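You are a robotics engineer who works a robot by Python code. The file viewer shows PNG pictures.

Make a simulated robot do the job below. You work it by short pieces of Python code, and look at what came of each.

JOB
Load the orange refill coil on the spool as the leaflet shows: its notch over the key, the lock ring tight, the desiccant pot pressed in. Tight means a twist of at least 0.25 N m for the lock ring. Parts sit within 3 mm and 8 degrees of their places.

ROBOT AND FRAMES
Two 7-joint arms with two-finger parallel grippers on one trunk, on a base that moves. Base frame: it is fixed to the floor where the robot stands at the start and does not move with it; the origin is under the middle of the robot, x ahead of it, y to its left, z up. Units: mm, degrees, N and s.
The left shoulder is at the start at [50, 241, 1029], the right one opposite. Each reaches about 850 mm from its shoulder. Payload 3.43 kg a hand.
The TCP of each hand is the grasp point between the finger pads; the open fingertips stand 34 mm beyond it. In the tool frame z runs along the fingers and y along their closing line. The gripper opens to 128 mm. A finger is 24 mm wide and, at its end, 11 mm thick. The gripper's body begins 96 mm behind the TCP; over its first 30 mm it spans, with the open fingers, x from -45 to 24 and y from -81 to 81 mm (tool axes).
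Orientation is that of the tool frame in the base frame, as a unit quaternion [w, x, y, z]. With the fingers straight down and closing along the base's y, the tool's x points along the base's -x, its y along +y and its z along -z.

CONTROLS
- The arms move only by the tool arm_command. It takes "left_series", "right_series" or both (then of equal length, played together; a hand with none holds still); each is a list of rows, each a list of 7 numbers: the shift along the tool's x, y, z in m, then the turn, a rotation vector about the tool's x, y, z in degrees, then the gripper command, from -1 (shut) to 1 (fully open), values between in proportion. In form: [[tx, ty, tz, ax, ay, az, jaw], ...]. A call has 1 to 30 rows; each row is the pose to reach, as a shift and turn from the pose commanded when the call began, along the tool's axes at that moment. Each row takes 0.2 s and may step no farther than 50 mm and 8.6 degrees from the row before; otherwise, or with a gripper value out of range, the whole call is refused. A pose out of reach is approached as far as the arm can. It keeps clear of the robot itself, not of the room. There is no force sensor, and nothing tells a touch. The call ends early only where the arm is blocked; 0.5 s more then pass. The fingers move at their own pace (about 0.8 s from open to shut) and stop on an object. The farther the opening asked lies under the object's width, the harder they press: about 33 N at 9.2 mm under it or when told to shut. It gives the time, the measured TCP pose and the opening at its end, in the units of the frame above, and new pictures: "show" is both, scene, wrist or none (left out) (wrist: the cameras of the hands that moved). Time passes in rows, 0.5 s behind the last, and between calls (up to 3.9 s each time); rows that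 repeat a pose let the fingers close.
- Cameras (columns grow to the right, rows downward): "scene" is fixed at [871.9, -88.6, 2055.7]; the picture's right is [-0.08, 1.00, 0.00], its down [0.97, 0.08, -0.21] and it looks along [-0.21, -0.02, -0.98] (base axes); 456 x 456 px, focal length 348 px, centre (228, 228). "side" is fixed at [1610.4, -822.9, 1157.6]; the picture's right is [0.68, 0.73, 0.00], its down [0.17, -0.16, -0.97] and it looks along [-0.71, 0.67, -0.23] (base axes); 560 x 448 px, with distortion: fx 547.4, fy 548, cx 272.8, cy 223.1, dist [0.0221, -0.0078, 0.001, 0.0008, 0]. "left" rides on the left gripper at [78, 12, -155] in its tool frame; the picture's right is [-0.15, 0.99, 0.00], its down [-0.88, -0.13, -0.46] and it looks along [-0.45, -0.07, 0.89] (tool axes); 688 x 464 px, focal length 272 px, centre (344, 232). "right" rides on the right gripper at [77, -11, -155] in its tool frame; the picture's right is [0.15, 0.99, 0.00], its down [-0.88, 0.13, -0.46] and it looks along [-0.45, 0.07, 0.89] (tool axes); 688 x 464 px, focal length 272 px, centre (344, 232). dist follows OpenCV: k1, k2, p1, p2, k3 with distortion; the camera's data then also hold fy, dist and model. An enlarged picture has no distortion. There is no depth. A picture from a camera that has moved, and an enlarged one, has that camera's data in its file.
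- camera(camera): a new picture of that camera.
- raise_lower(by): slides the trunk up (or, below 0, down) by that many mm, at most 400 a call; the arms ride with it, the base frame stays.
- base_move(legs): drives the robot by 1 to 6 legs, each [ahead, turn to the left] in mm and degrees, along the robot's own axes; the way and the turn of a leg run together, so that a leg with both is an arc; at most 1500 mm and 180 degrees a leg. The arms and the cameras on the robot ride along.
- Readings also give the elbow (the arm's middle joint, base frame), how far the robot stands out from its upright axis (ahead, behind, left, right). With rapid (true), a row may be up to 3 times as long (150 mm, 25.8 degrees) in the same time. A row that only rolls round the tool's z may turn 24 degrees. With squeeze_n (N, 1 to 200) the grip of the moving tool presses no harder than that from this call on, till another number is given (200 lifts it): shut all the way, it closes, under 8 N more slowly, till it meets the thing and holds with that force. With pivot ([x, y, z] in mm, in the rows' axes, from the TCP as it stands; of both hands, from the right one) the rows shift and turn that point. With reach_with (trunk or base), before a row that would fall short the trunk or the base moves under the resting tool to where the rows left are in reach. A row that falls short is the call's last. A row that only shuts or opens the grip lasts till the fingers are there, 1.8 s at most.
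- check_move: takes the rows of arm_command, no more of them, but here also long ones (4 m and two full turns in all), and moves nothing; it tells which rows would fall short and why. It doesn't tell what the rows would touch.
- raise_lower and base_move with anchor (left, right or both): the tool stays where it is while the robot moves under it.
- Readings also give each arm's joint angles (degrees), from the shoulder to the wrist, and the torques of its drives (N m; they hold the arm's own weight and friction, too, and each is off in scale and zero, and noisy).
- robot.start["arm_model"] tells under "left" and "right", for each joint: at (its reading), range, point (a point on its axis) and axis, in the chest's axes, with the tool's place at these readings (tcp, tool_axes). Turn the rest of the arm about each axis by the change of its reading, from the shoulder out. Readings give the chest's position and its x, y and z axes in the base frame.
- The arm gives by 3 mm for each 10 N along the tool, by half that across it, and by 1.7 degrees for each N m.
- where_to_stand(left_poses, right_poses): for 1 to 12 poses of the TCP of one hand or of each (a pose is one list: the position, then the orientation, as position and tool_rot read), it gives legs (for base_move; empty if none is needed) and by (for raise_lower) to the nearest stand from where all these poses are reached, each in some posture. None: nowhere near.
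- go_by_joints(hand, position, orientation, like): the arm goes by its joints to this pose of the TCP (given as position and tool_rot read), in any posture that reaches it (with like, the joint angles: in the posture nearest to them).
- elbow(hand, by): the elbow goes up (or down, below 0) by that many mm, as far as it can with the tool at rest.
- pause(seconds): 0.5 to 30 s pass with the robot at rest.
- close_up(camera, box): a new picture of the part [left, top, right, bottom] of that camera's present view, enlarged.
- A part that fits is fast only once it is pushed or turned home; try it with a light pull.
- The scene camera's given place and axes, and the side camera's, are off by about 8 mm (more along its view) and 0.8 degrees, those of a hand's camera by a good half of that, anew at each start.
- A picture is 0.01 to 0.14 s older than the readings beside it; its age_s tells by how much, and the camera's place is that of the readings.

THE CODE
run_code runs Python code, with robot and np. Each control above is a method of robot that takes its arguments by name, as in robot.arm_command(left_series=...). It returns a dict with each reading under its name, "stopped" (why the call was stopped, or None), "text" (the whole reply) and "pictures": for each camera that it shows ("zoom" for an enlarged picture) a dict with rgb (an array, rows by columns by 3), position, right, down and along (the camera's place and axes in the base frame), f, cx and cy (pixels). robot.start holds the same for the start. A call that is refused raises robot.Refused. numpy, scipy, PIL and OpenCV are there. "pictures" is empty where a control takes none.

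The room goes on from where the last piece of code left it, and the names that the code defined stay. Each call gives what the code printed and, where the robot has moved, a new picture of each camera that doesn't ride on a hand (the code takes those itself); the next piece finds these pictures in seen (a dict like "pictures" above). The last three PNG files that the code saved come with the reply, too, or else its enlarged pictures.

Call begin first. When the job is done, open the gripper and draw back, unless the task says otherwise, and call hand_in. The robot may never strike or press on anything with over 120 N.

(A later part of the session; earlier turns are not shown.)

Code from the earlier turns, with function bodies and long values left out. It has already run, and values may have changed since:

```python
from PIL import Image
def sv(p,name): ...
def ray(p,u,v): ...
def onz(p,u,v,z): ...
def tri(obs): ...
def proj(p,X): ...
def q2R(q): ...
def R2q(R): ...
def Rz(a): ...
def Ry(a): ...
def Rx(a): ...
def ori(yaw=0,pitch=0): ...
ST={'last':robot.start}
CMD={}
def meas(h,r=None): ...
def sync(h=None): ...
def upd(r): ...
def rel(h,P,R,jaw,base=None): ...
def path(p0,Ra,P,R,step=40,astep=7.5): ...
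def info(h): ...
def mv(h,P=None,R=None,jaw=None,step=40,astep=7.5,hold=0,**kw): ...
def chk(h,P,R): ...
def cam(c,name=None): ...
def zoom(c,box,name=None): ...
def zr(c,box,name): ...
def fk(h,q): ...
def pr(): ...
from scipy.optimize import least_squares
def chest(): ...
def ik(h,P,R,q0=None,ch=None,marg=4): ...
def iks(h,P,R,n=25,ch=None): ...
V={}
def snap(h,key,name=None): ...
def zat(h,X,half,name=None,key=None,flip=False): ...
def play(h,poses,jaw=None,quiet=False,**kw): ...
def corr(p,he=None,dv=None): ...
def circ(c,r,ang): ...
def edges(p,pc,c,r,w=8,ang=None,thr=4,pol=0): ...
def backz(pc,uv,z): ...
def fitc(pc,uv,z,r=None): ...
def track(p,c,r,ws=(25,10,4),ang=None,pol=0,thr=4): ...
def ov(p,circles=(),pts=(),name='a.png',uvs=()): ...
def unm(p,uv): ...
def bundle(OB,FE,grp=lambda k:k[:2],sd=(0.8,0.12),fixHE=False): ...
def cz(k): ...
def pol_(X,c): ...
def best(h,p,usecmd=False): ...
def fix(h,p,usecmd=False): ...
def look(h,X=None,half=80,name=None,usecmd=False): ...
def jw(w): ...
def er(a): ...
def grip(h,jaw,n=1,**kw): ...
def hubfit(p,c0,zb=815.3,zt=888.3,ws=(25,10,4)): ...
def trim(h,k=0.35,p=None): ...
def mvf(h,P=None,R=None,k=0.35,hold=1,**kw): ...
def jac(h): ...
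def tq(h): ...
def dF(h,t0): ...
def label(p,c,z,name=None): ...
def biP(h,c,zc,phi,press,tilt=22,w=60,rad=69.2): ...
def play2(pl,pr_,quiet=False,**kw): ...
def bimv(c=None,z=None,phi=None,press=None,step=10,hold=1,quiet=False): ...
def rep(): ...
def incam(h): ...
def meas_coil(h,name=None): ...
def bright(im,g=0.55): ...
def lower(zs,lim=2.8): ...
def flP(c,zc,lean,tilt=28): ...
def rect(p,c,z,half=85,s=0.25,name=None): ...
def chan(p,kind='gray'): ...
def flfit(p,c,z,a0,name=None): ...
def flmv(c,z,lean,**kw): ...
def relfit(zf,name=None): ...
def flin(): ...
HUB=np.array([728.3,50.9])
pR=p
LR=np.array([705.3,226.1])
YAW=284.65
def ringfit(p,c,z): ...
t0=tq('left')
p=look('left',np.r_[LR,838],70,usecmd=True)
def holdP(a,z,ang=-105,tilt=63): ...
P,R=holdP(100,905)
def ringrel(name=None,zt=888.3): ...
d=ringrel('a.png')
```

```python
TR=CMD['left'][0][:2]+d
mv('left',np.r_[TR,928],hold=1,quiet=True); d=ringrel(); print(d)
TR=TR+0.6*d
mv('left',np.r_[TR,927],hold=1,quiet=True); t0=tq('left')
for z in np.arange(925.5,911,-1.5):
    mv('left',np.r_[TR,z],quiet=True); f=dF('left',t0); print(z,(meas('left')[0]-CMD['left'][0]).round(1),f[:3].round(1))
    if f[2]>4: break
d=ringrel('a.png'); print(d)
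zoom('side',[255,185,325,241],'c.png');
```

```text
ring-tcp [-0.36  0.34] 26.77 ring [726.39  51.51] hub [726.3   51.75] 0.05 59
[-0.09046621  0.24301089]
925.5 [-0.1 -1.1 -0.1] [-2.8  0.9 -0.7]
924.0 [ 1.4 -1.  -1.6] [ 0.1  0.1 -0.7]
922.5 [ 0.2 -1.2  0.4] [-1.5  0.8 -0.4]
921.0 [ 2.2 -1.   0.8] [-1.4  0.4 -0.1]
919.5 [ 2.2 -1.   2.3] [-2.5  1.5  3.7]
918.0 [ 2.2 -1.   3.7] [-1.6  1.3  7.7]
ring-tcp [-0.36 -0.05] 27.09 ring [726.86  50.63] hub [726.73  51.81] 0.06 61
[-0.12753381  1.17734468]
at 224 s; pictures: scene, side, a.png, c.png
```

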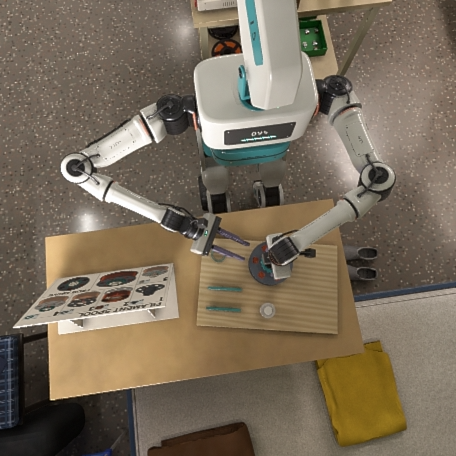

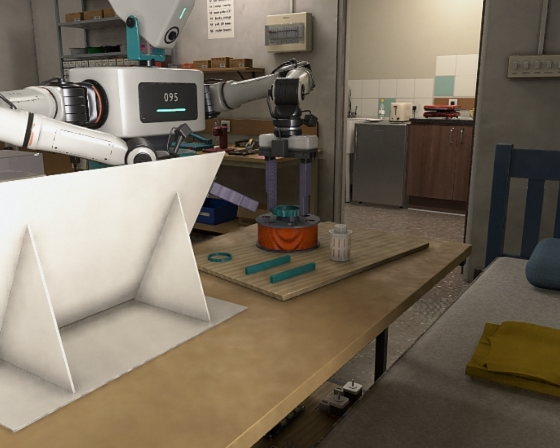

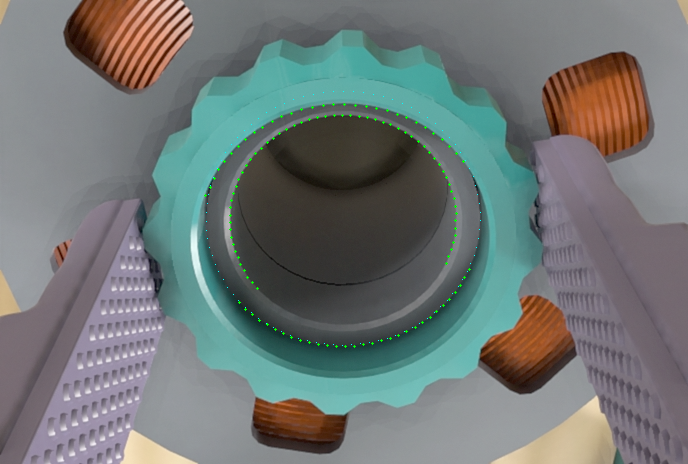

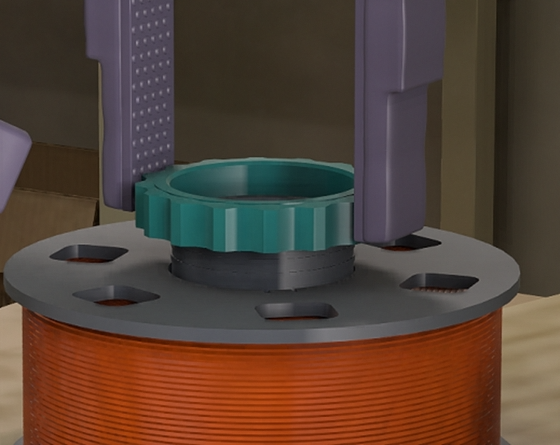

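```python
mv('left',np.r_[TR,920],quiet=True)
HUB=np.array([727.6,51.0])
mvf('right',*holdP(66,886),step=10)
mv('right',*holdP(66,878),step=4,hold=1,quiet=True); tr0=tq('right')
for z in (875,873,871,869,867):
    mv('right',*holdP(66,z),quiet=True); f=dF('right',tr0); print(z,(meas('right')[0]-CMD['right'][0]).round(1),f[:3].round(1))
    if f[2]>9: break
ZH=z; info('right')
look('right',np.r_[HUB,880],75,'b.png');
zoom('side',[235,180,335,260],'c.png');
```

```text
right t 225.8 pos [703.9 -36.8 913.7] err [-0.2 -0.   1.6] rerr [-0.1 -0.3 -0.1] w 39.7 q [83.2, 61.8, -105.1, 123.4, -111.6, 11.5, 7.2] stop None
875 [ 0.2 -0.7 -1.4] [-1.2 -1.7  0.1]
873 [-0.7 -0.4  0.4] [-0.2 -1.1  0.3]
871 [ 0.9 -1.1  0.6] [ 1.7 -2.8  3. ]
869 [ 0.7 -1.4  2.4] [-3.5  1.6  3.3]
867 [ 0.6 -0.6  4.3] [-1.7 -1.   8.2]
right t 229.4 pos [704.7 -37.4 897.4] err [ 0.6 -0.6  4.3] rerr [ 0.4 -0.3  0.1] w 39.7 q [81.0, 61.1, -105.9, 121.8, -111.8, 8.9, 5.2] stop None
at 229 s; pictures: scene, side, b.png, c.png
```

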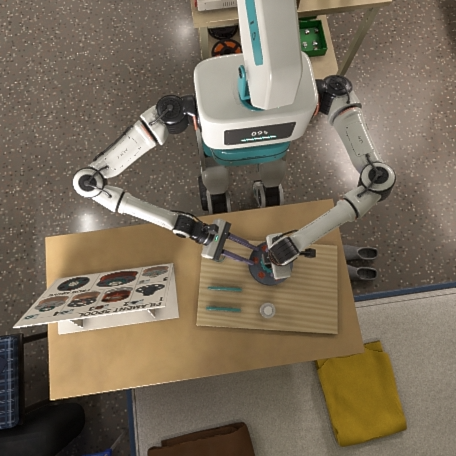

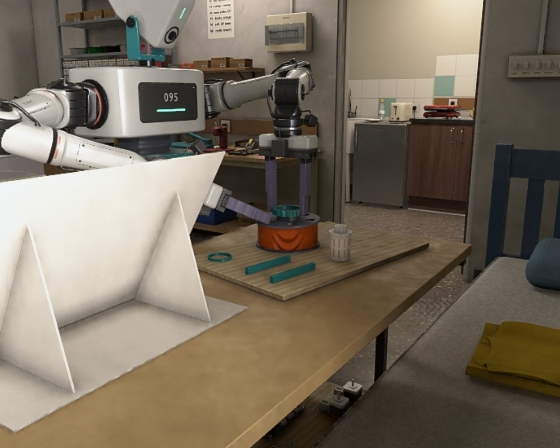

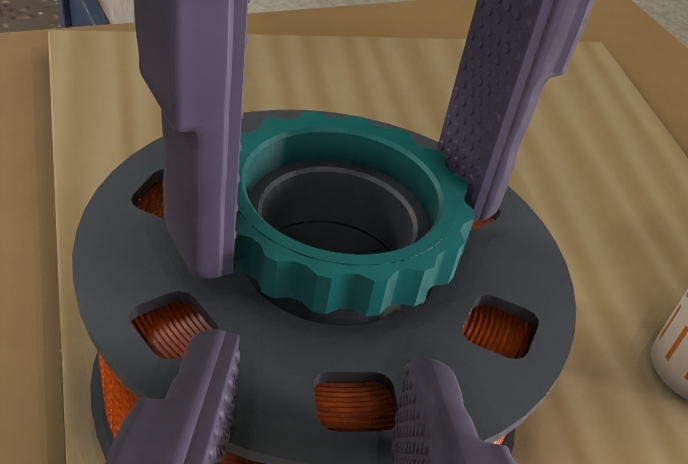

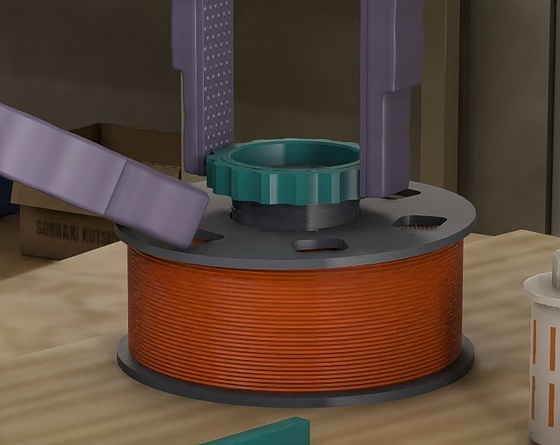

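```python
def yawof(R): return np.degrees(np.arctan2(-R[1,0],-R[0,0]))
SC={'yaw':YAW,'z':920.0,'tot':0.0}
def turn(da,pitch=3.0,astep=7.5,hold=0,v=True):
    n=max(1,int(np.ceil(abs(da)/astep)))
    ps=[(np.r_[TR,SC['z']+pitch*da*i/n/360],ori(SC['yaw']+da*i/n)) for i in range(1,n+1)]
    SC['yaw']+=da; SC['z']+=pitch*da/360
    play('left',ps+[ps[-1]]*hold,quiet=True)
    P,R=meas('left'); lag=(yawof(R)-SC['yaw']+180)%360-180; f=dF('left',t0)
    if v: print('yaw',round(SC['yaw'],1),'lag',round(lag,2),'zc',round(SC['z'],1),'z',P[2],'xy',(P[:2]-TR).round(1),'t7',tq('left')[6],'F',f[:3].round(0),'w',ST['last']['left_grip_width'],'q7',ST['last']['left_joint angles'][6])
    return lag,tq('left')[6]
for i in range(7):
    lag,t7=turn(-45); SC['tot']+=45
    if abs(t7)>0.3: break
look('right',np.r_[HUB,880],75,'b.png');
zoom('side',[255,185,325,241],'c.png');
```

```text
yaw 239.6 lag 0.1 zc 919.6 z 919.7 xy [-0.2  0.2] t7 -0.09 F [ 3. -0.  1.] w 73.1 q7 113.5
yaw 194.6 lag 0.05 zc 919.2 z 919.2 xy [-0.5  0.5] t7 -0.09 F [4. 1. 2.] w 73.1 q7 68.8
yaw 149.6 lag -0.03 zc 918.9 z 919.9 xy [ 0.8 -0.1] t7 -0.07 F [0. 2. 2.] w 73.1 q7 23.9
yaw 104.6 lag 0.14 zc 918.5 z 919.4 xy [1.2 0.1] t7 -0.09 F [-0.  4.  1.] w 73.1 q7 -20.8
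yaw 59.6 lag 0.1 zc 918.1 z 918.4 xy [ 0.9 -0.2] t7 -0.1 F [4. 2. 1.] w 73.1 q7 -65.9
yaw 14.6 lag 0.05 zc 917.8 z 917.9 xy [ 1.  -0.6] t7 -0.1 F [5. 2. 3.] w 73.1 q7 -110.6
yaw -30.4 lag 0.08 zc 917.4 z 918.6 xy [ 1.6 -0.6] t7 -0.1 F [6. 3. 1.] w 73.1 q7 -155.5
at 240 s; pictures: scene, side, b.png, c.png
```

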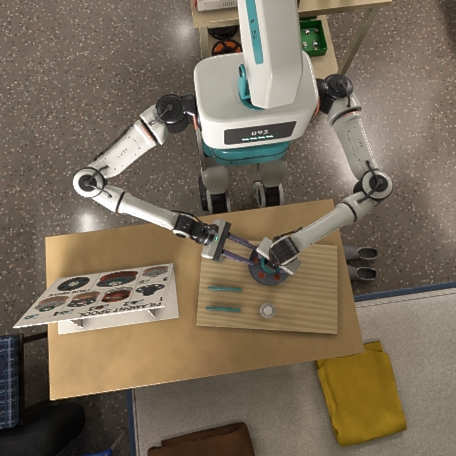

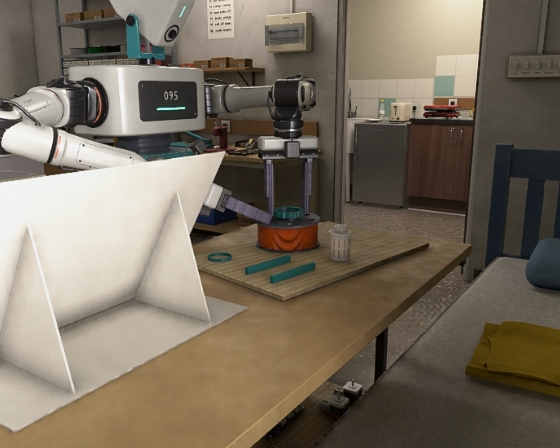

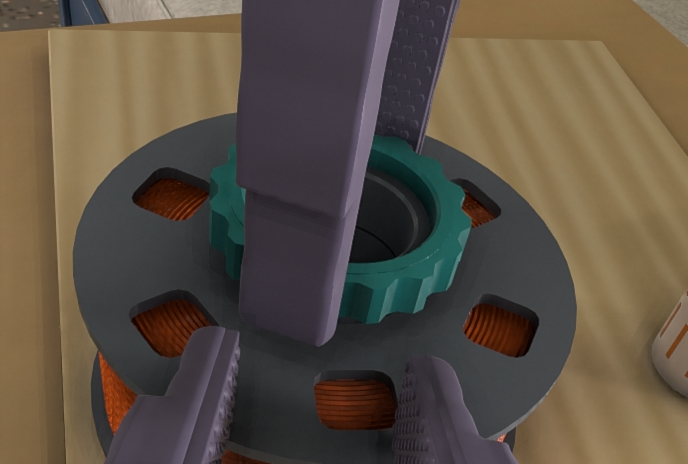

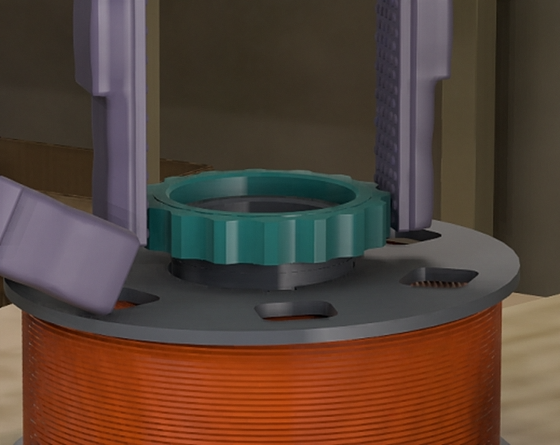

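```python
def regrip(back=315,sq=12):
    grip('left',jw(82),n=3,quiet=True)
    turn(back,pitch=0,astep=15,hold=1,v=False)
    grip('left',-1,n=2,squeeze_n=sq)
TR=TR+[0.5,0]
SC['z']=917.5
regrip()
t0=tq('left')
for i in range(7):
    lag,t7=turn(-45,pitch=4); SC['tot']+=45
    if abs(t7)>0.3: break
look('right',np.r_[HUB,880],75,'b.png');
zoom('side',[255,185,325,241],'c.png');
```

```text
left t 247.7 pos [727.9  50.8 916.6] err [ 0.7 -0.2 -0.9] rerr [-0.2 -0.3  0.2] w 73.0 q [101.7, 10.1, -102.6, 78.0, -76.4, 82.1, 158.3] stop None
yaw 239.6 lag -0.16 zc 917.0 z 917.7 xy [ 1.  -0.8] t7 -0.09 F [-2. -1. -0.] w 73.0 q7 113.2
yaw 194.6 lag -0.17 zc 916.5 z 917.3 xy [ 1.2 -0.8] t7 -0.02 F [-1.  1.  1.] w 73.0 q7 68.5
yaw 149.6 lag -0.03 zc 916.0 z 915.7 xy [ 1.8 -0.5] t7 -0.1 F [ 3. -1.  1.] w 73.0 q7 23.7
yaw 104.6 lag 0.3 zc 915.5 z 915.2 xy [ 2.1 -0.4] t7 -0.06 F [4. 3. 2.] w 73.0 q7 -21.1
yaw 59.6 lag 0.1 zc 915.0 z 914.8 xy [ 1.3 -0.7] t7 -0.08 F [ 4.  3. -0.] w 73.0 q7 -65.8
yaw 14.6 lag 0.17 zc 914.5 z 914.3 xy [ 1.2 -0.8] t7 -0.11 F [ 6.  1. -0.] w 73.0 q7 -110.4
yaw -30.4 lag 0.08 zc 914.0 z 913.4 xy [ 1.8 -1.8] t7 -0.08 F [10. -2.  0.] w 73.0 q7 -155.5
at 259 s; pictures: scene, side, b.png, c.png
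```

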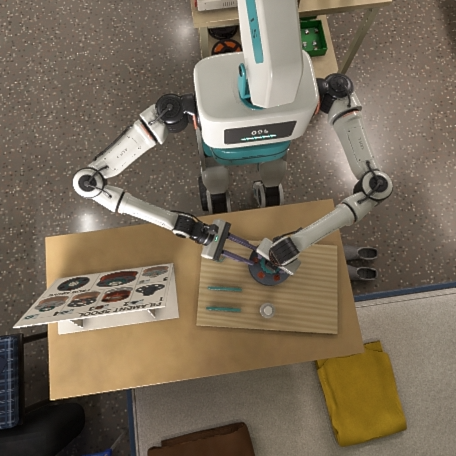

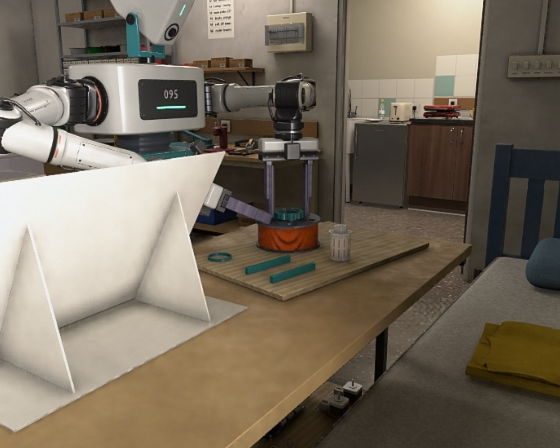

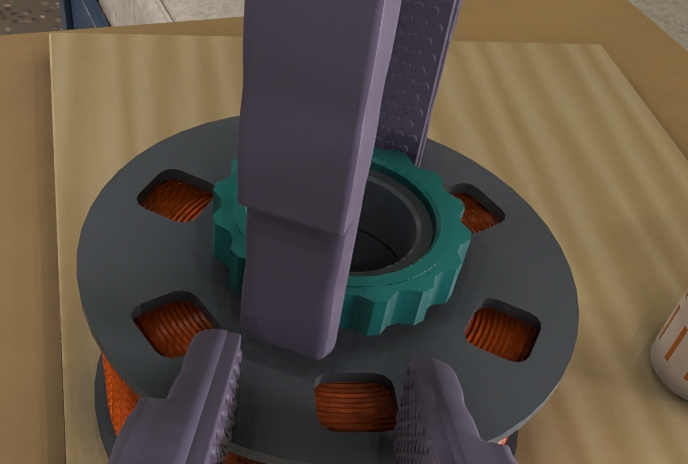

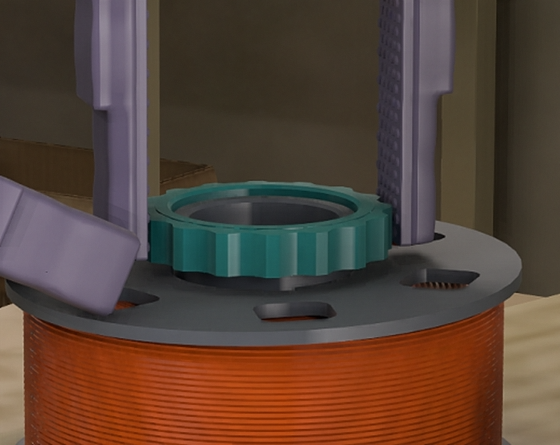

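```python
TR=TR+[1.3,-0.7]; SC['z']=913.8
regrip(sq=10)
t0=tq('left')
for i in range(14):
    lag,t7=turn(-22.5,pitch=4.2); SC['tot']+=22.5
    if abs(t7)>0.22: break
look('right',np.r_[HUB,880],75,'b.png');
zoom('side',[255,185,325,241],'c.png');
```

```text
left t 265.8 pos [729.8  48.9 914.2] err [ 1.3 -1.4  0.4] rerr [-0.1 -0.2  0.3] w 73.0 q [98.8, 9.9, -100.4, 77.4, -79.6, 83.2, 158.7] stop None
yaw 262.1 lag 0.15 zc 913.5 z 914.0 xy [ 1.1 -0.1] t7 -0.09 F [-1. -2.  1.] w 73.0 q7 136.4
yaw 239.6 lag 0.1 zc 913.3 z 914.0 xy [ 2.  -1.6] t7 -0.1 F [ 0. -3.  2.] w 73.0 q7 113.5
yaw 217.1 lag 0.05 zc 913.0 z 913.7 xy [ 1.6 -1.2] t7 -0.1 F [ 2. -2.  2.] w 73.0 q7 91.0
yaw 194.6 lag 0.17 zc 912.7 z 912.9 xy [ 1.  -0.3] t7 0.03 F [ 3. -0. -1.] w 73.0 q7 68.9
yaw 172.1 lag -0.06 zc 912.5 z 912.7 xy [1.  0.2] t7 -0.08 F [ 5.  2. -0.] w 73.0 q7 46.3
yaw 149.6 lag 0.08 zc 912.2 z 913.7 xy [1.3 0.8] t7 -0.1 F [2. 5. 2.] w 73.0 q7 23.8
yaw 127.1 lag 0.13 zc 912.0 z 911.2 xy [1.5 0.5] t7 -0.08 F [2. 6. 2.] w 73.0 q7 1.1
yaw 104.6 lag 0.14 zc 911.7 z 911.1 xy [3.6 1.6] t7 -0.08 F [ 6.  3. -0.] w 73.0 q7 -21.2
yaw 82.1 lag 0.31 zc 911.4 z 910.6 xy [4.  1.6] t7 -0.1 F [10.  2.  2.] w 73.0 q7 -43.7
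yaw 59.6 lag 0.25 zc 911.2 z 911.0 xy [ 1.5 -0.4] t7 -0.13 F [6. 4. 1.] w 73.0 q7 -65.8
yaw 37.1 lag 0.19 zc 910.9 z 910.7 xy [ 1.6 -0.9] t7 -0.09 F [11.  1.  1.] w 73.0 q7 -88.4
yaw 14.6 lag 0.17 zc 910.6 z 911.1 xy [ 2.2 -1.6] t7 -0.1 F [9. 0. 1.] w 73.0 q7 -110.8
yaw -7.9 lag -0.06 zc 910.4 z 910.9 xy [ 1.9 -1.9] t7 -0.1 F [ 9. -1.  0.] w 73.0 q7 -133.4
yaw -30.4 lag 0.08 zc 910.1 z 909.0 xy [ 1.4 -1.9] t7 -0.04 F [ 7. -1.  1.] w 73.0 q7 -155.8
at 279 s; pictures: scene, side, b.png, c.png
```

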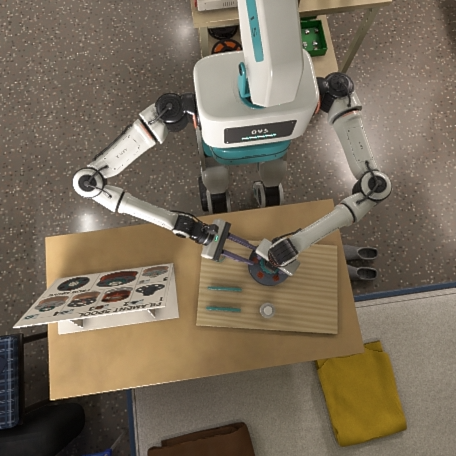

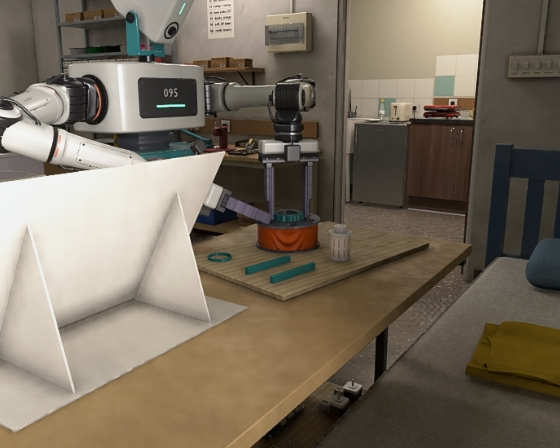

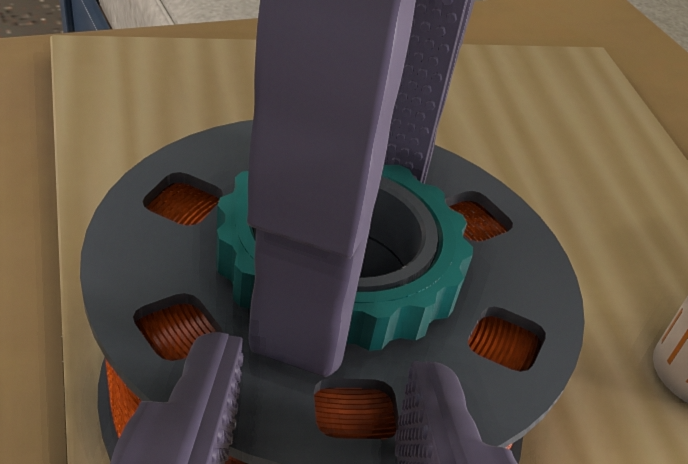

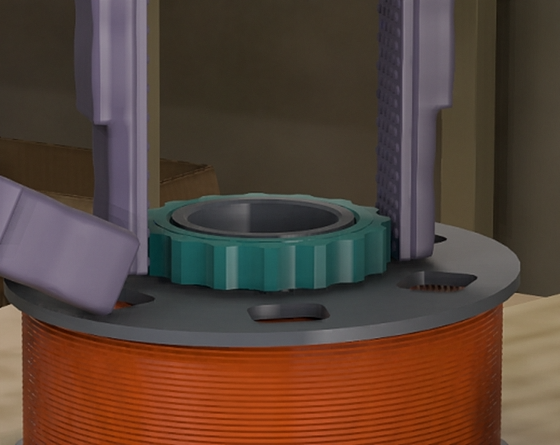

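```python
mv('right',*holdP(66,864),step=1.5,quiet=True); print('hold',dF('right',tr0)[:3].round(1))
grip('left',jw(82),n=3,quiet=True)
def huboff(name=None,zt=888.3):
    p=look('left',np.r_[HUB,885],60,usecmd=False); P,R=p['tool']; q=dict(p); q['rgb']=bright(p['rgb'],0.7)
    uv,x,e=track(q,np.r_[P[:2],zt],21.8,ws=(12,7,4),pol=1,thr=2)
    zz=zt+(p['position'][2]-zt)*(1-21.8/x[2]); 
    print('hub',x.round(2),round(e,2),len(uv),'z',round(zz,1),'tcp',P.round(1),'off',(x[:2]-P[:2]).round(2))
    if name: ov(q,uvs=[uv],name=name)
    return x[:2]-P[:2],p
offs=[]
for k in range(3):
    turn(105,pitch=0,astep=15,hold=1,v=False); o,p=huboff('a.png'); offs.append(o)
o=np.mean(offs,0); print(o)
```

```text
hold [ 5.  -0.1 12. ]
hub [729.42  49.21  21.8 ] 0.03 65 z 888.3 tcp [729.8  49.4 909.4] off [-0.33 -0.21]
hub [729.52  50.02  21.8 ] 0.01 71 z 888.3 tcp [729.6  49.2 909.4] off [-0.12  0.86]
hub [728.88  48.69  21.82] 0.02 71 z 888.5 tcp [730.1  48.5 908.9] off [-1.26  0.19]
[-0.56917276  0.28273093]
at 287 s; pictures: scene, side, a.png
```

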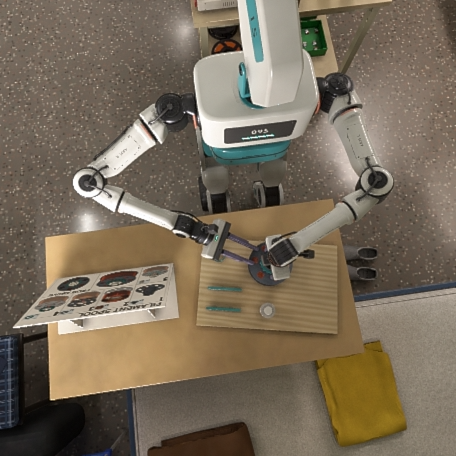

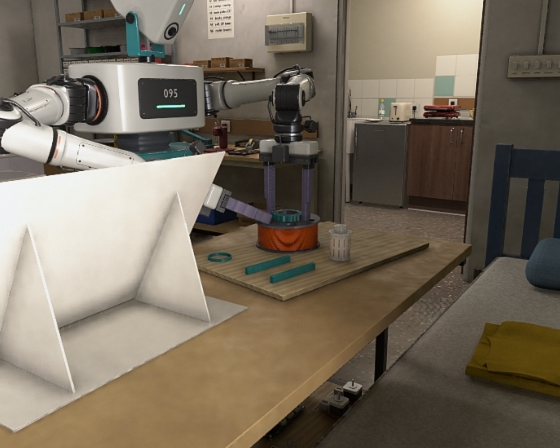

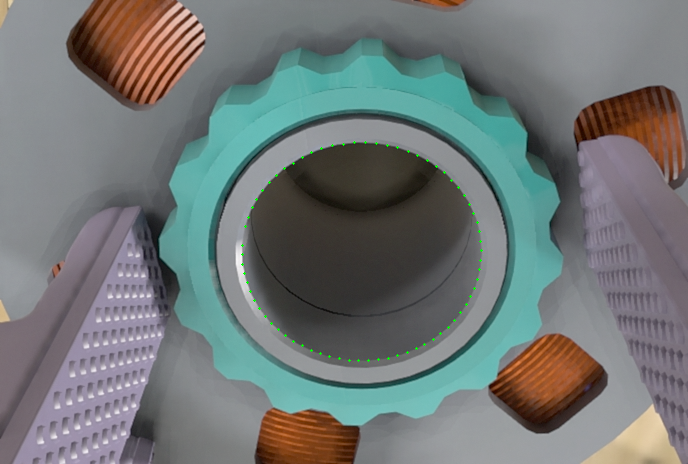

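```python
TR=TR+[-0.6,0.25]; SC['z']=911.0
turn(0,v=False,hold=1)
grip('left',-1,n=2,squeeze_n=10)
t0=tq('left'); print(t0)
zW=look('right',np.r_[HUB,880],75)
for i in range(40):
    lag,t7=turn(-7.5,pitch=4.2); SC['tot']+=7.5
    if abs(t7)>0.19 or lag>0.7: break
look('right',np.r_[HUB,880],75,'b.png');
zoom('side',[255,185,325,241],'c.png');
```

```text
left t 289.4 pos [729.2  48.7 909.5] err [ 1.3 -1.8 -1.5] rerr [-0.1 -0.2  0.1] w 73.4 q [97.1, 10.3, -99.2, 77.6, -81.5, 83.6, 158.9] stop None
[14.41  1.    5.39 -0.95  0.35  0.12  0.  ]
yaw 277.1 lag 0.55 zc 910.9 z 909.5 xy [ 1.3 -1.8] t7 -0.17 F [-0. -0.  0.] w 73.4 q7 151.7
yaw 269.6 lag 0.35 zc 910.8 z 909.4 xy [ 1.4 -1.8] t7 -0.14 F [-3.  1.  0.] w 73.4 q7 143.9
yaw 262.1 lag 0.15 zc 910.7 z 909.3 xy [ 1.4 -1.8] t7 -0.13 F [0. 0. 0.] w 73.4 q7 136.4
yaw 254.6 lag 0.33 zc 910.7 z 909.2 xy [ 1.5 -1.8] t7 -0.13 F [-1.  1.  0.] w 73.4 q7 129.1
yaw 247.1 lag 0.26 zc 910.6 z 909.1 xy [ 1.6 -1.8] t7 -0.13 F [0. 1. 0.] w 73.4 q7 121.5
yaw 239.6 lag 0.51 zc 910.5 z 909.1 xy [ 1.6 -1.9] t7 -0.14 F [ 3.  2. -1.] w 73.4 q7 114.2
yaw 232.1 lag 0.47 zc 910.4 z 909.0 xy [ 1.6 -2. ] t7 -0.15 F [0. 3. 0.] w 73.4 q7 106.8
yaw 224.6 lag 0.38 zc 910.3 z 909.0 xy [1.5 0.2] t7 -0.18 F [1. 1. 0.] w 73.4 q7 99.4
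yaw 217.1 lag 0.3 zc 910.2 z 908.9 xy [1.6 0.2] t7 -0.17 F [ 4. -1.  0.] w 73.5 q7 91.5
yaw 209.6 lag 0.01 zc 910.1 z 908.8 xy [1.6 0.1] t7 -0.16 F [2. 0. 1.] w 73.4 q7 84.0
yaw 202.1 lag 0.22 zc 910.0 z 908.8 xy [1.6 0.1] t7 -0.14 F [ 3. -1.  1.] w 73.4 q7 76.8
yaw 194.6 lag 0.05 zc 910.0 z 908.7 xy [ 1.5 -0. ] t7 -0.16 F [ 4. -1.  1.] w 73.4 q7 69.3
yaw 187.1 lag 0.3 zc 909.9 z 908.6 xy [ 1.6 -0. ] t7 -0.16 F [ 2.  1. -1.] w 73.4 q7 61.9
yaw 179.6 lag 0.24 zc 909.8 z 908.5 xy [ 1.5 -0. ] t7 -0.15 F [ 3. -2.  0.] w 73.4 q7 54.4
yaw 172.1 lag 0.51 zc 909.7 z 909.1 xy [ 1.7 -1.6] t7 -0.16 F [ 4. -2. -1.] w 73.4 q7 46.9
yaw 164.6 lag 0.06 zc 909.6 z 909.1 xy [ 1.8 -1.7] t7 -0.15 F [-2. -1. -0.] w 73.5 q7 38.9
yaw 157.1 lag 0.25 zc 909.5 z 909.0 xy [ 1.8 -1.7] t7 -0.15 F [-2. -2.  0.] w 73.4 q7 31.6
yaw 149.6 lag 0.33 zc 909.4 z 908.9 xy [ 1.8 -1.7] t7 -0.16 F [-4.  1. -0.] w 73.4 q7 24.0
yaw 142.1 lag 0.4 zc 909.3 z 908.8 xy [ 1.8 -1.8] t7 -0.22 F [-2. -3. -0.] w 73.4 q7 16.7
at 300 s; pictures: scene, side, b.png, c.png
```

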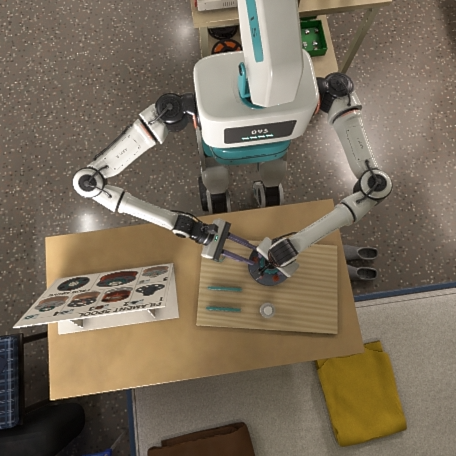

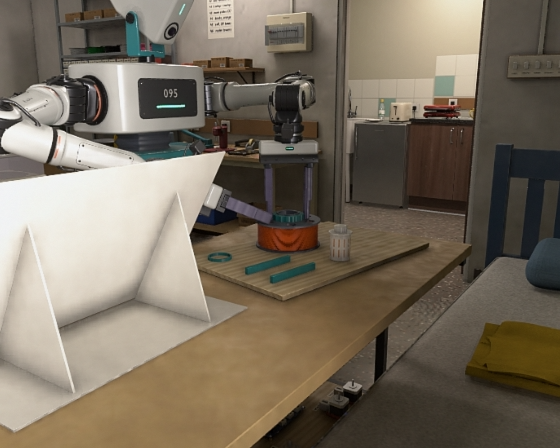

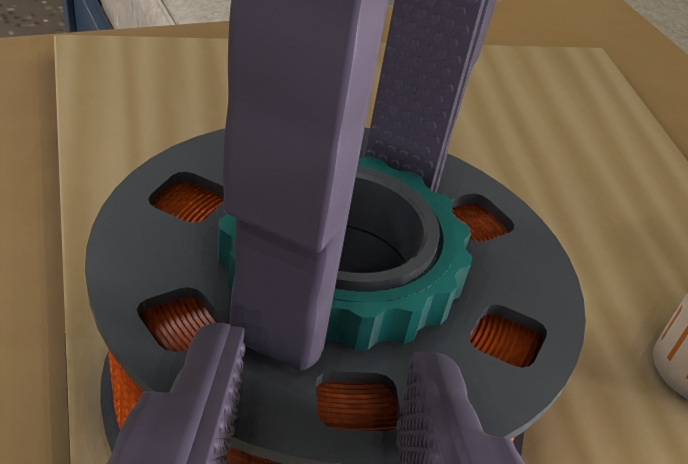

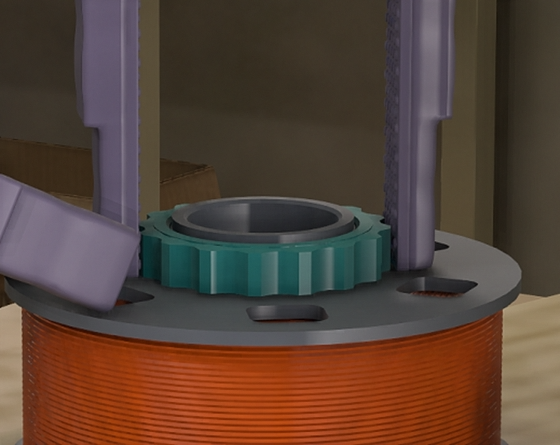

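```python
def winpos():
    z=zoom('side',[255,185,325,241]); g=z['rgb'].astype(float)
    sub=g[295:330,235:345].sum(2); m=sub<np.median(sub)*0.7
    return round(float(np.argwhere(m)[:,1].mean()+235),1)
print(winpos())
for i in range(24):
    lag,t7=turn(-2.5,pitch=2); SC['tot']+=2.5; print('   win',winpos())
    if abs(t7)>0.58: break
look('right',np.r_[HUB,880],75,'b.png');
zoom('side',[255,185,325,241],'c.png');
```

```text
290.2
yaw 139.6 lag 0.47 zc 909.3 z 908.8 xy [ 1.8 -1.7] t7 -0.32 F [-1. -3.  2.] w 73.4 q7 14.3
   win 290.1
yaw 137.1 lag 0.65 zc 909.3 z 908.8 xy [ 2.2 -1.6] t7 -0.38 F [ 1. -4.  2.] w 73.4 q7 12.0
   win 290.1
yaw 134.6 lag 0.83 zc 909.3 z 908.9 xy [ 2.9 -1.4] t7 -0.42 F [ 3. -4.  1.] w 73.5 q7 9.6
   win 290.8
yaw 132.1 lag 0.93 zc 909.3 z 907.7 xy [ 2.5 -0.3] t7 -0.41 F [ 1. -3.  2.] w 73.5 q7 7.3
   win 292.4
yaw 129.6 lag 0.91 zc 909.3 z 907.5 xy [2.2 0.2] t7 -0.34 F [0. 0. 2.] w 73.6 q7 4.9
   win 293.1
yaw 127.1 lag 0.75 zc 909.3 z 907.0 xy [ 2.8 -0.2] t7 -0.31 F [-2.  3.  0.] w 73.2 q7 1.9
   win 291.1
yaw 124.6 lag 0.68 zc 909.2 z 907.0 xy [ 2.5 -0.2] t7 -0.39 F [ 3.  1. -0.] w 72.8 q7 -0.5
   win 289.8
yaw 122.1 lag 0.88 zc 909.2 z 907.0 xy [ 2.5 -0.2] t7 -0.43 F [ 4.  1. -0.] w 72.9 q7 -2.9
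   win 287.2
yaw 119.6 lag 1.02 zc 909.2 z 906.9 xy [ 2.5 -0.7] t7 -0.46 F [ 4. -2. -0.] w 72.9 q7 -5.0
   win 283.9
yaw 117.1 lag 0.84 zc 909.2 z 908.4 xy [ 2.5 -1.4] t7 -0.46 F [ 5. -2. -1.] w 73.2 q7 -7.7
   win 282.3
yaw 114.6 lag 1.18 zc 909.2 z 908.5 xy [ 2.8 -1.5] t7 -0.54 F [ 3.  2. -0.] w 73.2 q7 -10.0
   win 281.7
yaw 112.1 lag 1.01 zc 909.2 z 908.3 xy [2.  0.1] t7 -0.38 F [4. 2. 0.] w 73.1 q7 -12.6
   win 282.4
yaw 109.6 lag 0.97 zc 909.2 z 907.5 xy [ 3.  -0.2] t7 -0.4 F [ 1.  3. -0.] w 73.0 q7 -15.0
   win 282.0
yaw 107.1 lag 0.92 zc 909.1 z 907.6 xy [3.2 0.3] t7 -0.44 F [ 5.  0. -0.] w 73.0 q7 -17.8
   win 281.3
yaw 104.6 lag 0.72 zc 909.1 z 907.6 xy [ 3.4 -0.1] t7 -0.3 F [ 7.  0. -1.] w 73.0 q7 -20.4
   win 280.8
yaw 102.1 lag 0.92 zc 909.1 z 907.6 xy [ 3.1 -0.5] t7 -0.33 F [ 5.  2. -0.] w 73.1 q7 -22.8
   win 280.5
yaw 99.6 lag 1.22 zc 909.1 z 907.8 xy [ 3.2 -0.6] t7 -0.42 F [4. 3. 1.] w 73.0 q7 -25.2
   win 280.6
yaw 97.1 lag 0.88 zc 909.1 z 907.8 xy [ 3.2 -0.6] t7 -0.38 F [ 6.  2. -1.] w 72.6 q7 -28.0
   win 281.4
yaw 94.6 lag 1.19 zc 909.1 z 907.8 xy [ 3.3 -1. ] t7 -0.42 F [ 6.  3. -0.] w 72.6 q7 -30.1
   win 283.7
yaw 92.1 lag 0.77 zc 909.1 z 907.9 xy [ 3.7 -0.2] t7 -0.42 F [ 6. -1.  0.] w 72.7 q7 -32.8
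   win 296.3
yaw 89.6 lag 1.0 zc 909.0 z 908.0 xy [4.2 0.3] t7 -0.4 F [ 2.  3. -0.] w 72.7 q7 -35.4
   win 298.6
yaw 87.1 lag 0.74 zc 909.0 z 907.3 xy [3.2 1.2] t7 -0.36 F [ 5.  3. -0.] w 72.4 q7 -38.2
   win 300.6
yaw 84.6 lag 0.73 zc 909.0 z 907.9 xy [ 3.6 -0.2] t7 -0.34 F [ 4.  1. -1.] w 71.9 q7 -40.2
   win 300.9
yaw 82.1 lag 1.04 zc 909.0 z 907.7 xy [4.  0.5] t7 -0.4 F [ 6.  2. -0.] w 71.9 q7 -42.8
   win 301.8
at 312 s; pictures: scene, side, b.png, c.png
```

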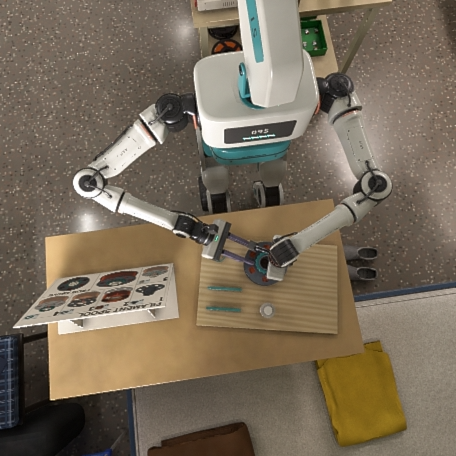

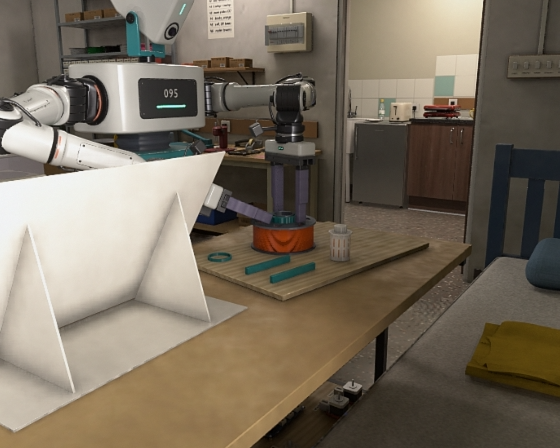

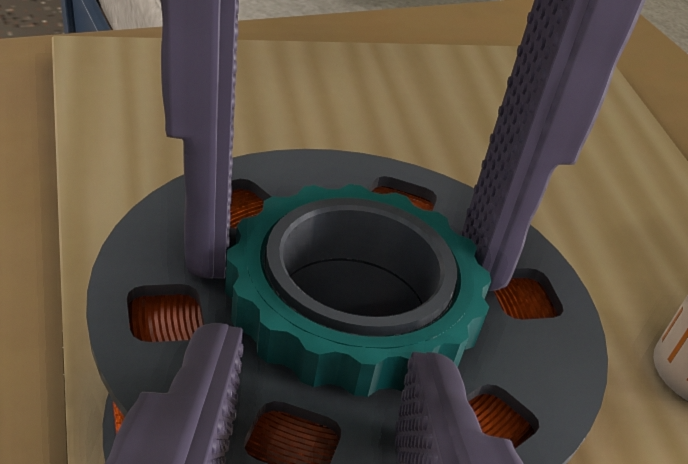

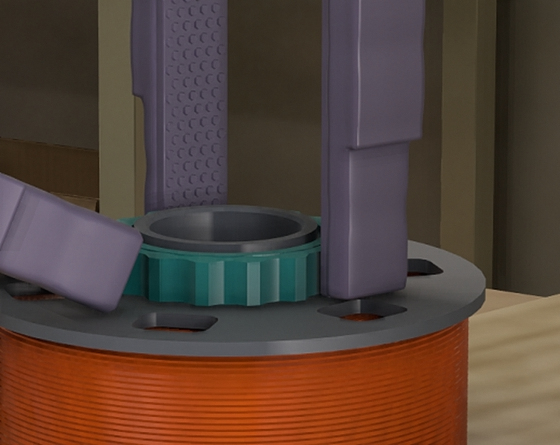

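```python
turn(1,pitch=0,v=False)
grip('left',jw(95),n=3,quiet=True)
mv('left',np.r_[TR,965],step=15,quiet=True)
mv('right',*holdP(66,880),step=4,quiet=True)
mv('right',*holdP(130,930),step=20,quiet=True)
mvf('left',[722,32,965],ori(82),jaw=1)
p=look('left',[722,32,872],90,usecmd=True)
uv,x,e=track(p,[720,30,888.3],21.8,ws=(25,14,7,4),pol=1,thr=2); print(x,e,len(uv))
rect(p,x[:2],872,name='b.png')
ov(p,uvs=[uv],name='a.png'); pS=p
zoom('side',[240,195,330,267],'c.png');
```

```text
left t 318.0 pos [726.   30.2 963.3] err [ 4.  -1.8 -1.7] rerr [-0.1 -0.1  0. ] w 127.8 q [97.6, 8.0, -89.6, 75.9, -83.0, 93.1, -42.0] stop None
[726.70999949  31.28347228  24.95618387] 0.24884676061231303 49
at 318 s; pictures: scene, side, b.png, a.png, c.png
```

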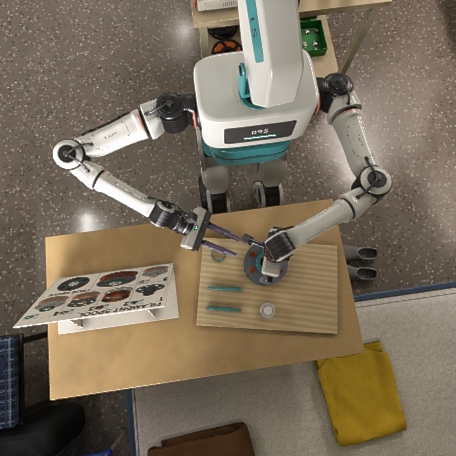

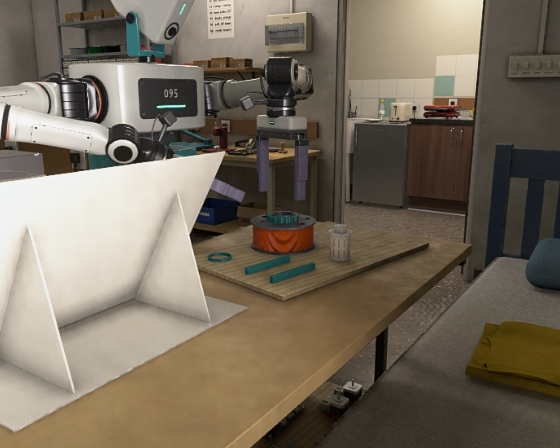

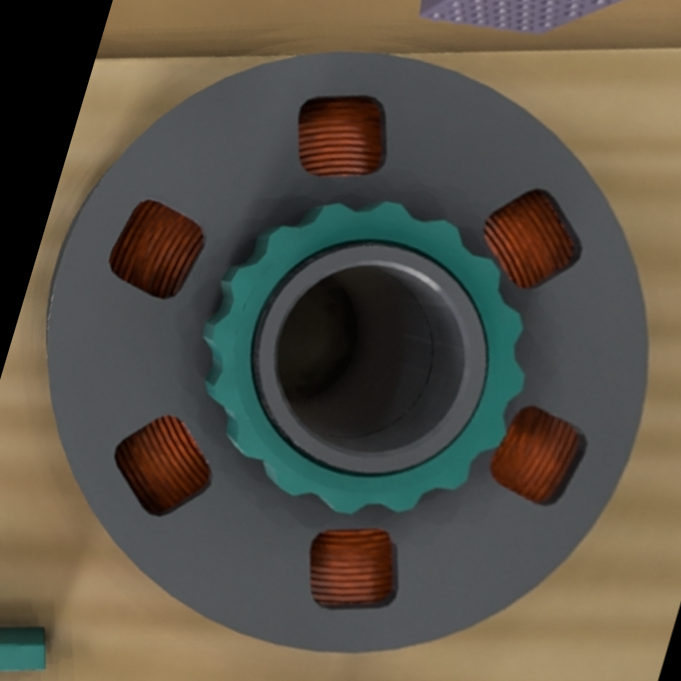

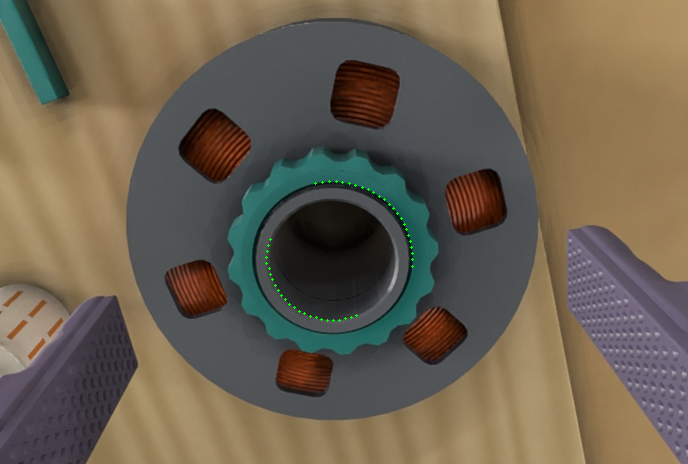

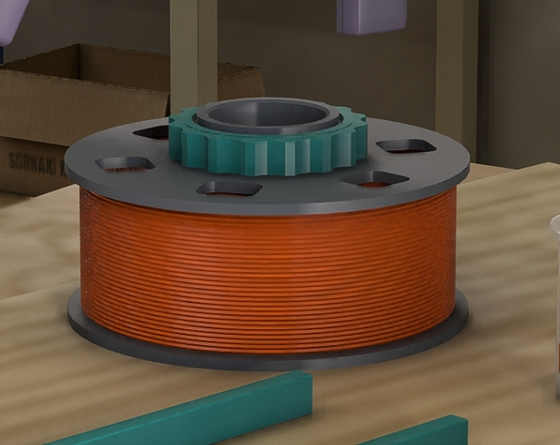

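```python
c_,z_,a_=flfit(pS,[729.7,33.3],872,1.5); SP=c_.copy(); aS=a_
trim('left',0.6,cam('left'))
mvf('left',[700,170,1000],ori(21.65),jaw=jw(90),quiet=True)
def h2P(z,back=0,c=None):
    c=SP if c is None else c
    R=ori(aS-90,-64); return np.r_[c+(3.5-back)*er(aS+90),z]-R@np.array([-12,0,34.]),R
print(ik('right',*h2P(868)))
mvf('right',*h2P(925,90),jaw=jw(95),quiet=True,squeeze_n=200)
mvf('right',*h2P(905,0),quiet=True)
mvf('right',*h2P(882,0),step=10)
p=look('right',np.r_[SP,872],115,usecmd=True); c_,z_,a_=flfit(p,SP,872,aS,'a.png')
Pb,Rb=p['tool']; print('corner mid',Pb+Rb@np.array([-12,0,34.]),'cmd',CMD['right'][0]+CMD['right'][1]@np.array([-12,0,34.]))
zoom('side',[235,185,325,257],'c.png');
```

```text
flange [729.63  33.05] z 872.0 res 0.06 70 ang 1.5
(array([ 69.,  48., -88., 100., -52.,  29., -63.]), 0.0)
right t 324.5 pos [731.6  10.  908.1] err [ 1.4 -1.3  0.4] rerr [-0.  -0.1  0.1] w 95.5 q [75.7, 48.7, -94.7, 100.9, -44.2, 26.8, -66.9] stop None
flange [729.9   33.27] z 871.0 res 0.12 32 ang 1.6
corner mid [730.40172792  35.5781926  881.99692827] cmd [729.93100326  36.11937248 882.00226851]
at 325 s; pictures: scene, side, a.png, c.png
```

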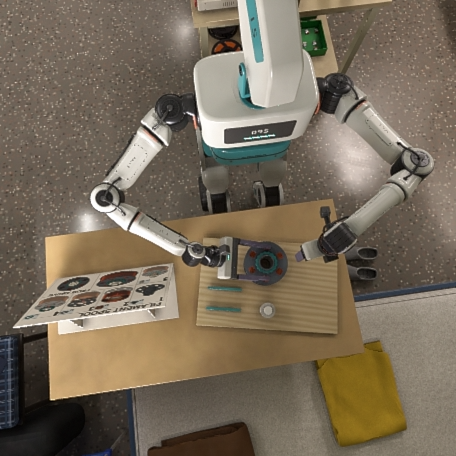

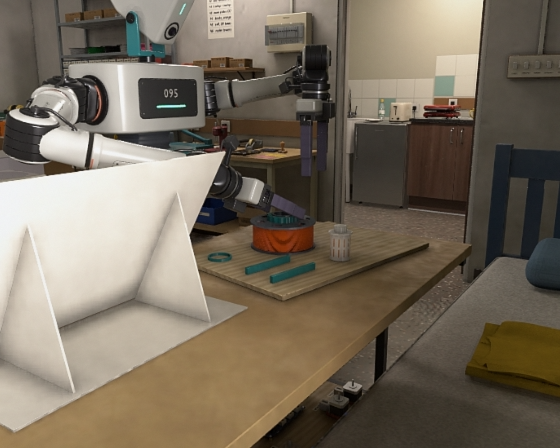

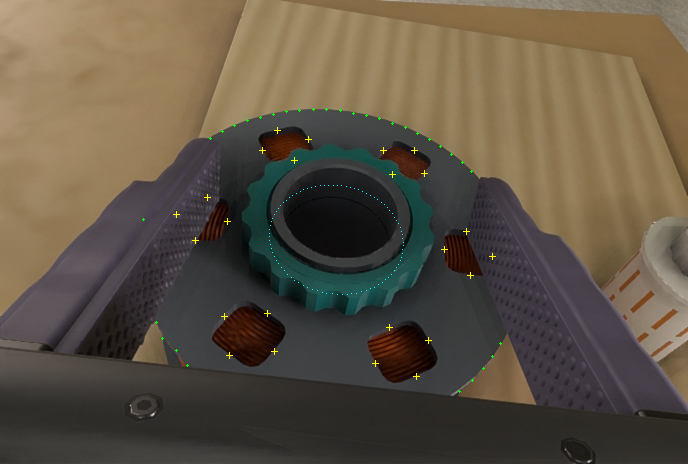

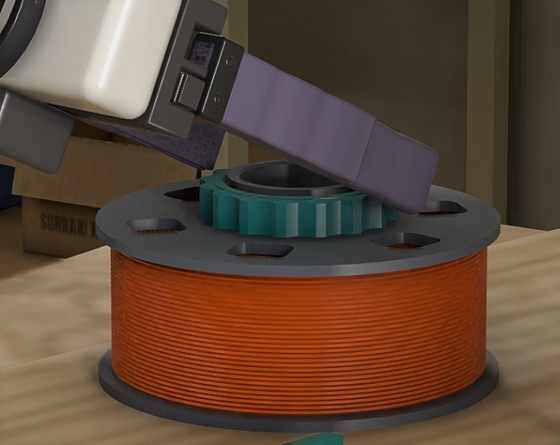

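```python
SP=np.array([729.7,33.3])
mv('right',*h2P(875),step=4,hold=1,quiet=True); tr0=tq('right')
for z in (872,870,868.5,867,866,865):
    mv('right',*h2P(z),quiet=True); f=dF('right',tr0); print(z,(meas('right')[0]-CMD['right'][0]).round(1),f[:3].round(1))
    if f[2]>3.5: break
grip('right',-1,n=2,squeeze_n=28)
mvf('left',np.r_[SP,965],step=25,quiet=True)
mvf('left',np.r_[SP,928],step=12)
HUB=SP.copy(); o,p=huboff('a.png')
zoom('side',[225,150,335,258],'c.png');
```

```text
872 [-0.3 -0.   1.7] [-0.7 -0.4  1.4]
870 [ 0.2  1.5 -0.2] [-2.4  0.5  3.1]
868.5 [-0.2  0.3  0.9] [ 0.1 -0.5  0. ]
867 [ 0.  -1.4  2.2] [-0.4  0.3  0.6]
866 [-2.1 -0.8  2. ] [-2.3  1.3  5.7]
right t 331.0 pos [728.6  10.6 893.9] err [-1.7 -0.9  2.2] rerr [-0.1  0.  -0.2] w 88.1 q [73.8, 48.2, -94.7, 100.2, -44.6, 26.2, -68.1] stop None
left t 334.0 pos [730.1  33.2 929.5] err [ 0.4 -0.1  1.5] rerr [ 0.  -0.1  0.1] w 90.9 q [93.2, 8.1, -90.1, 75.6, -87.0, 91.2, -102.7] stop None
hub [728.9   33.39  21.83] 0.03 67 z 888.6 tcp [729.4  33.9 928.6] off [-0.53 -0.55]
at 334 s; pictures: scene, side, a.png, c.png
```

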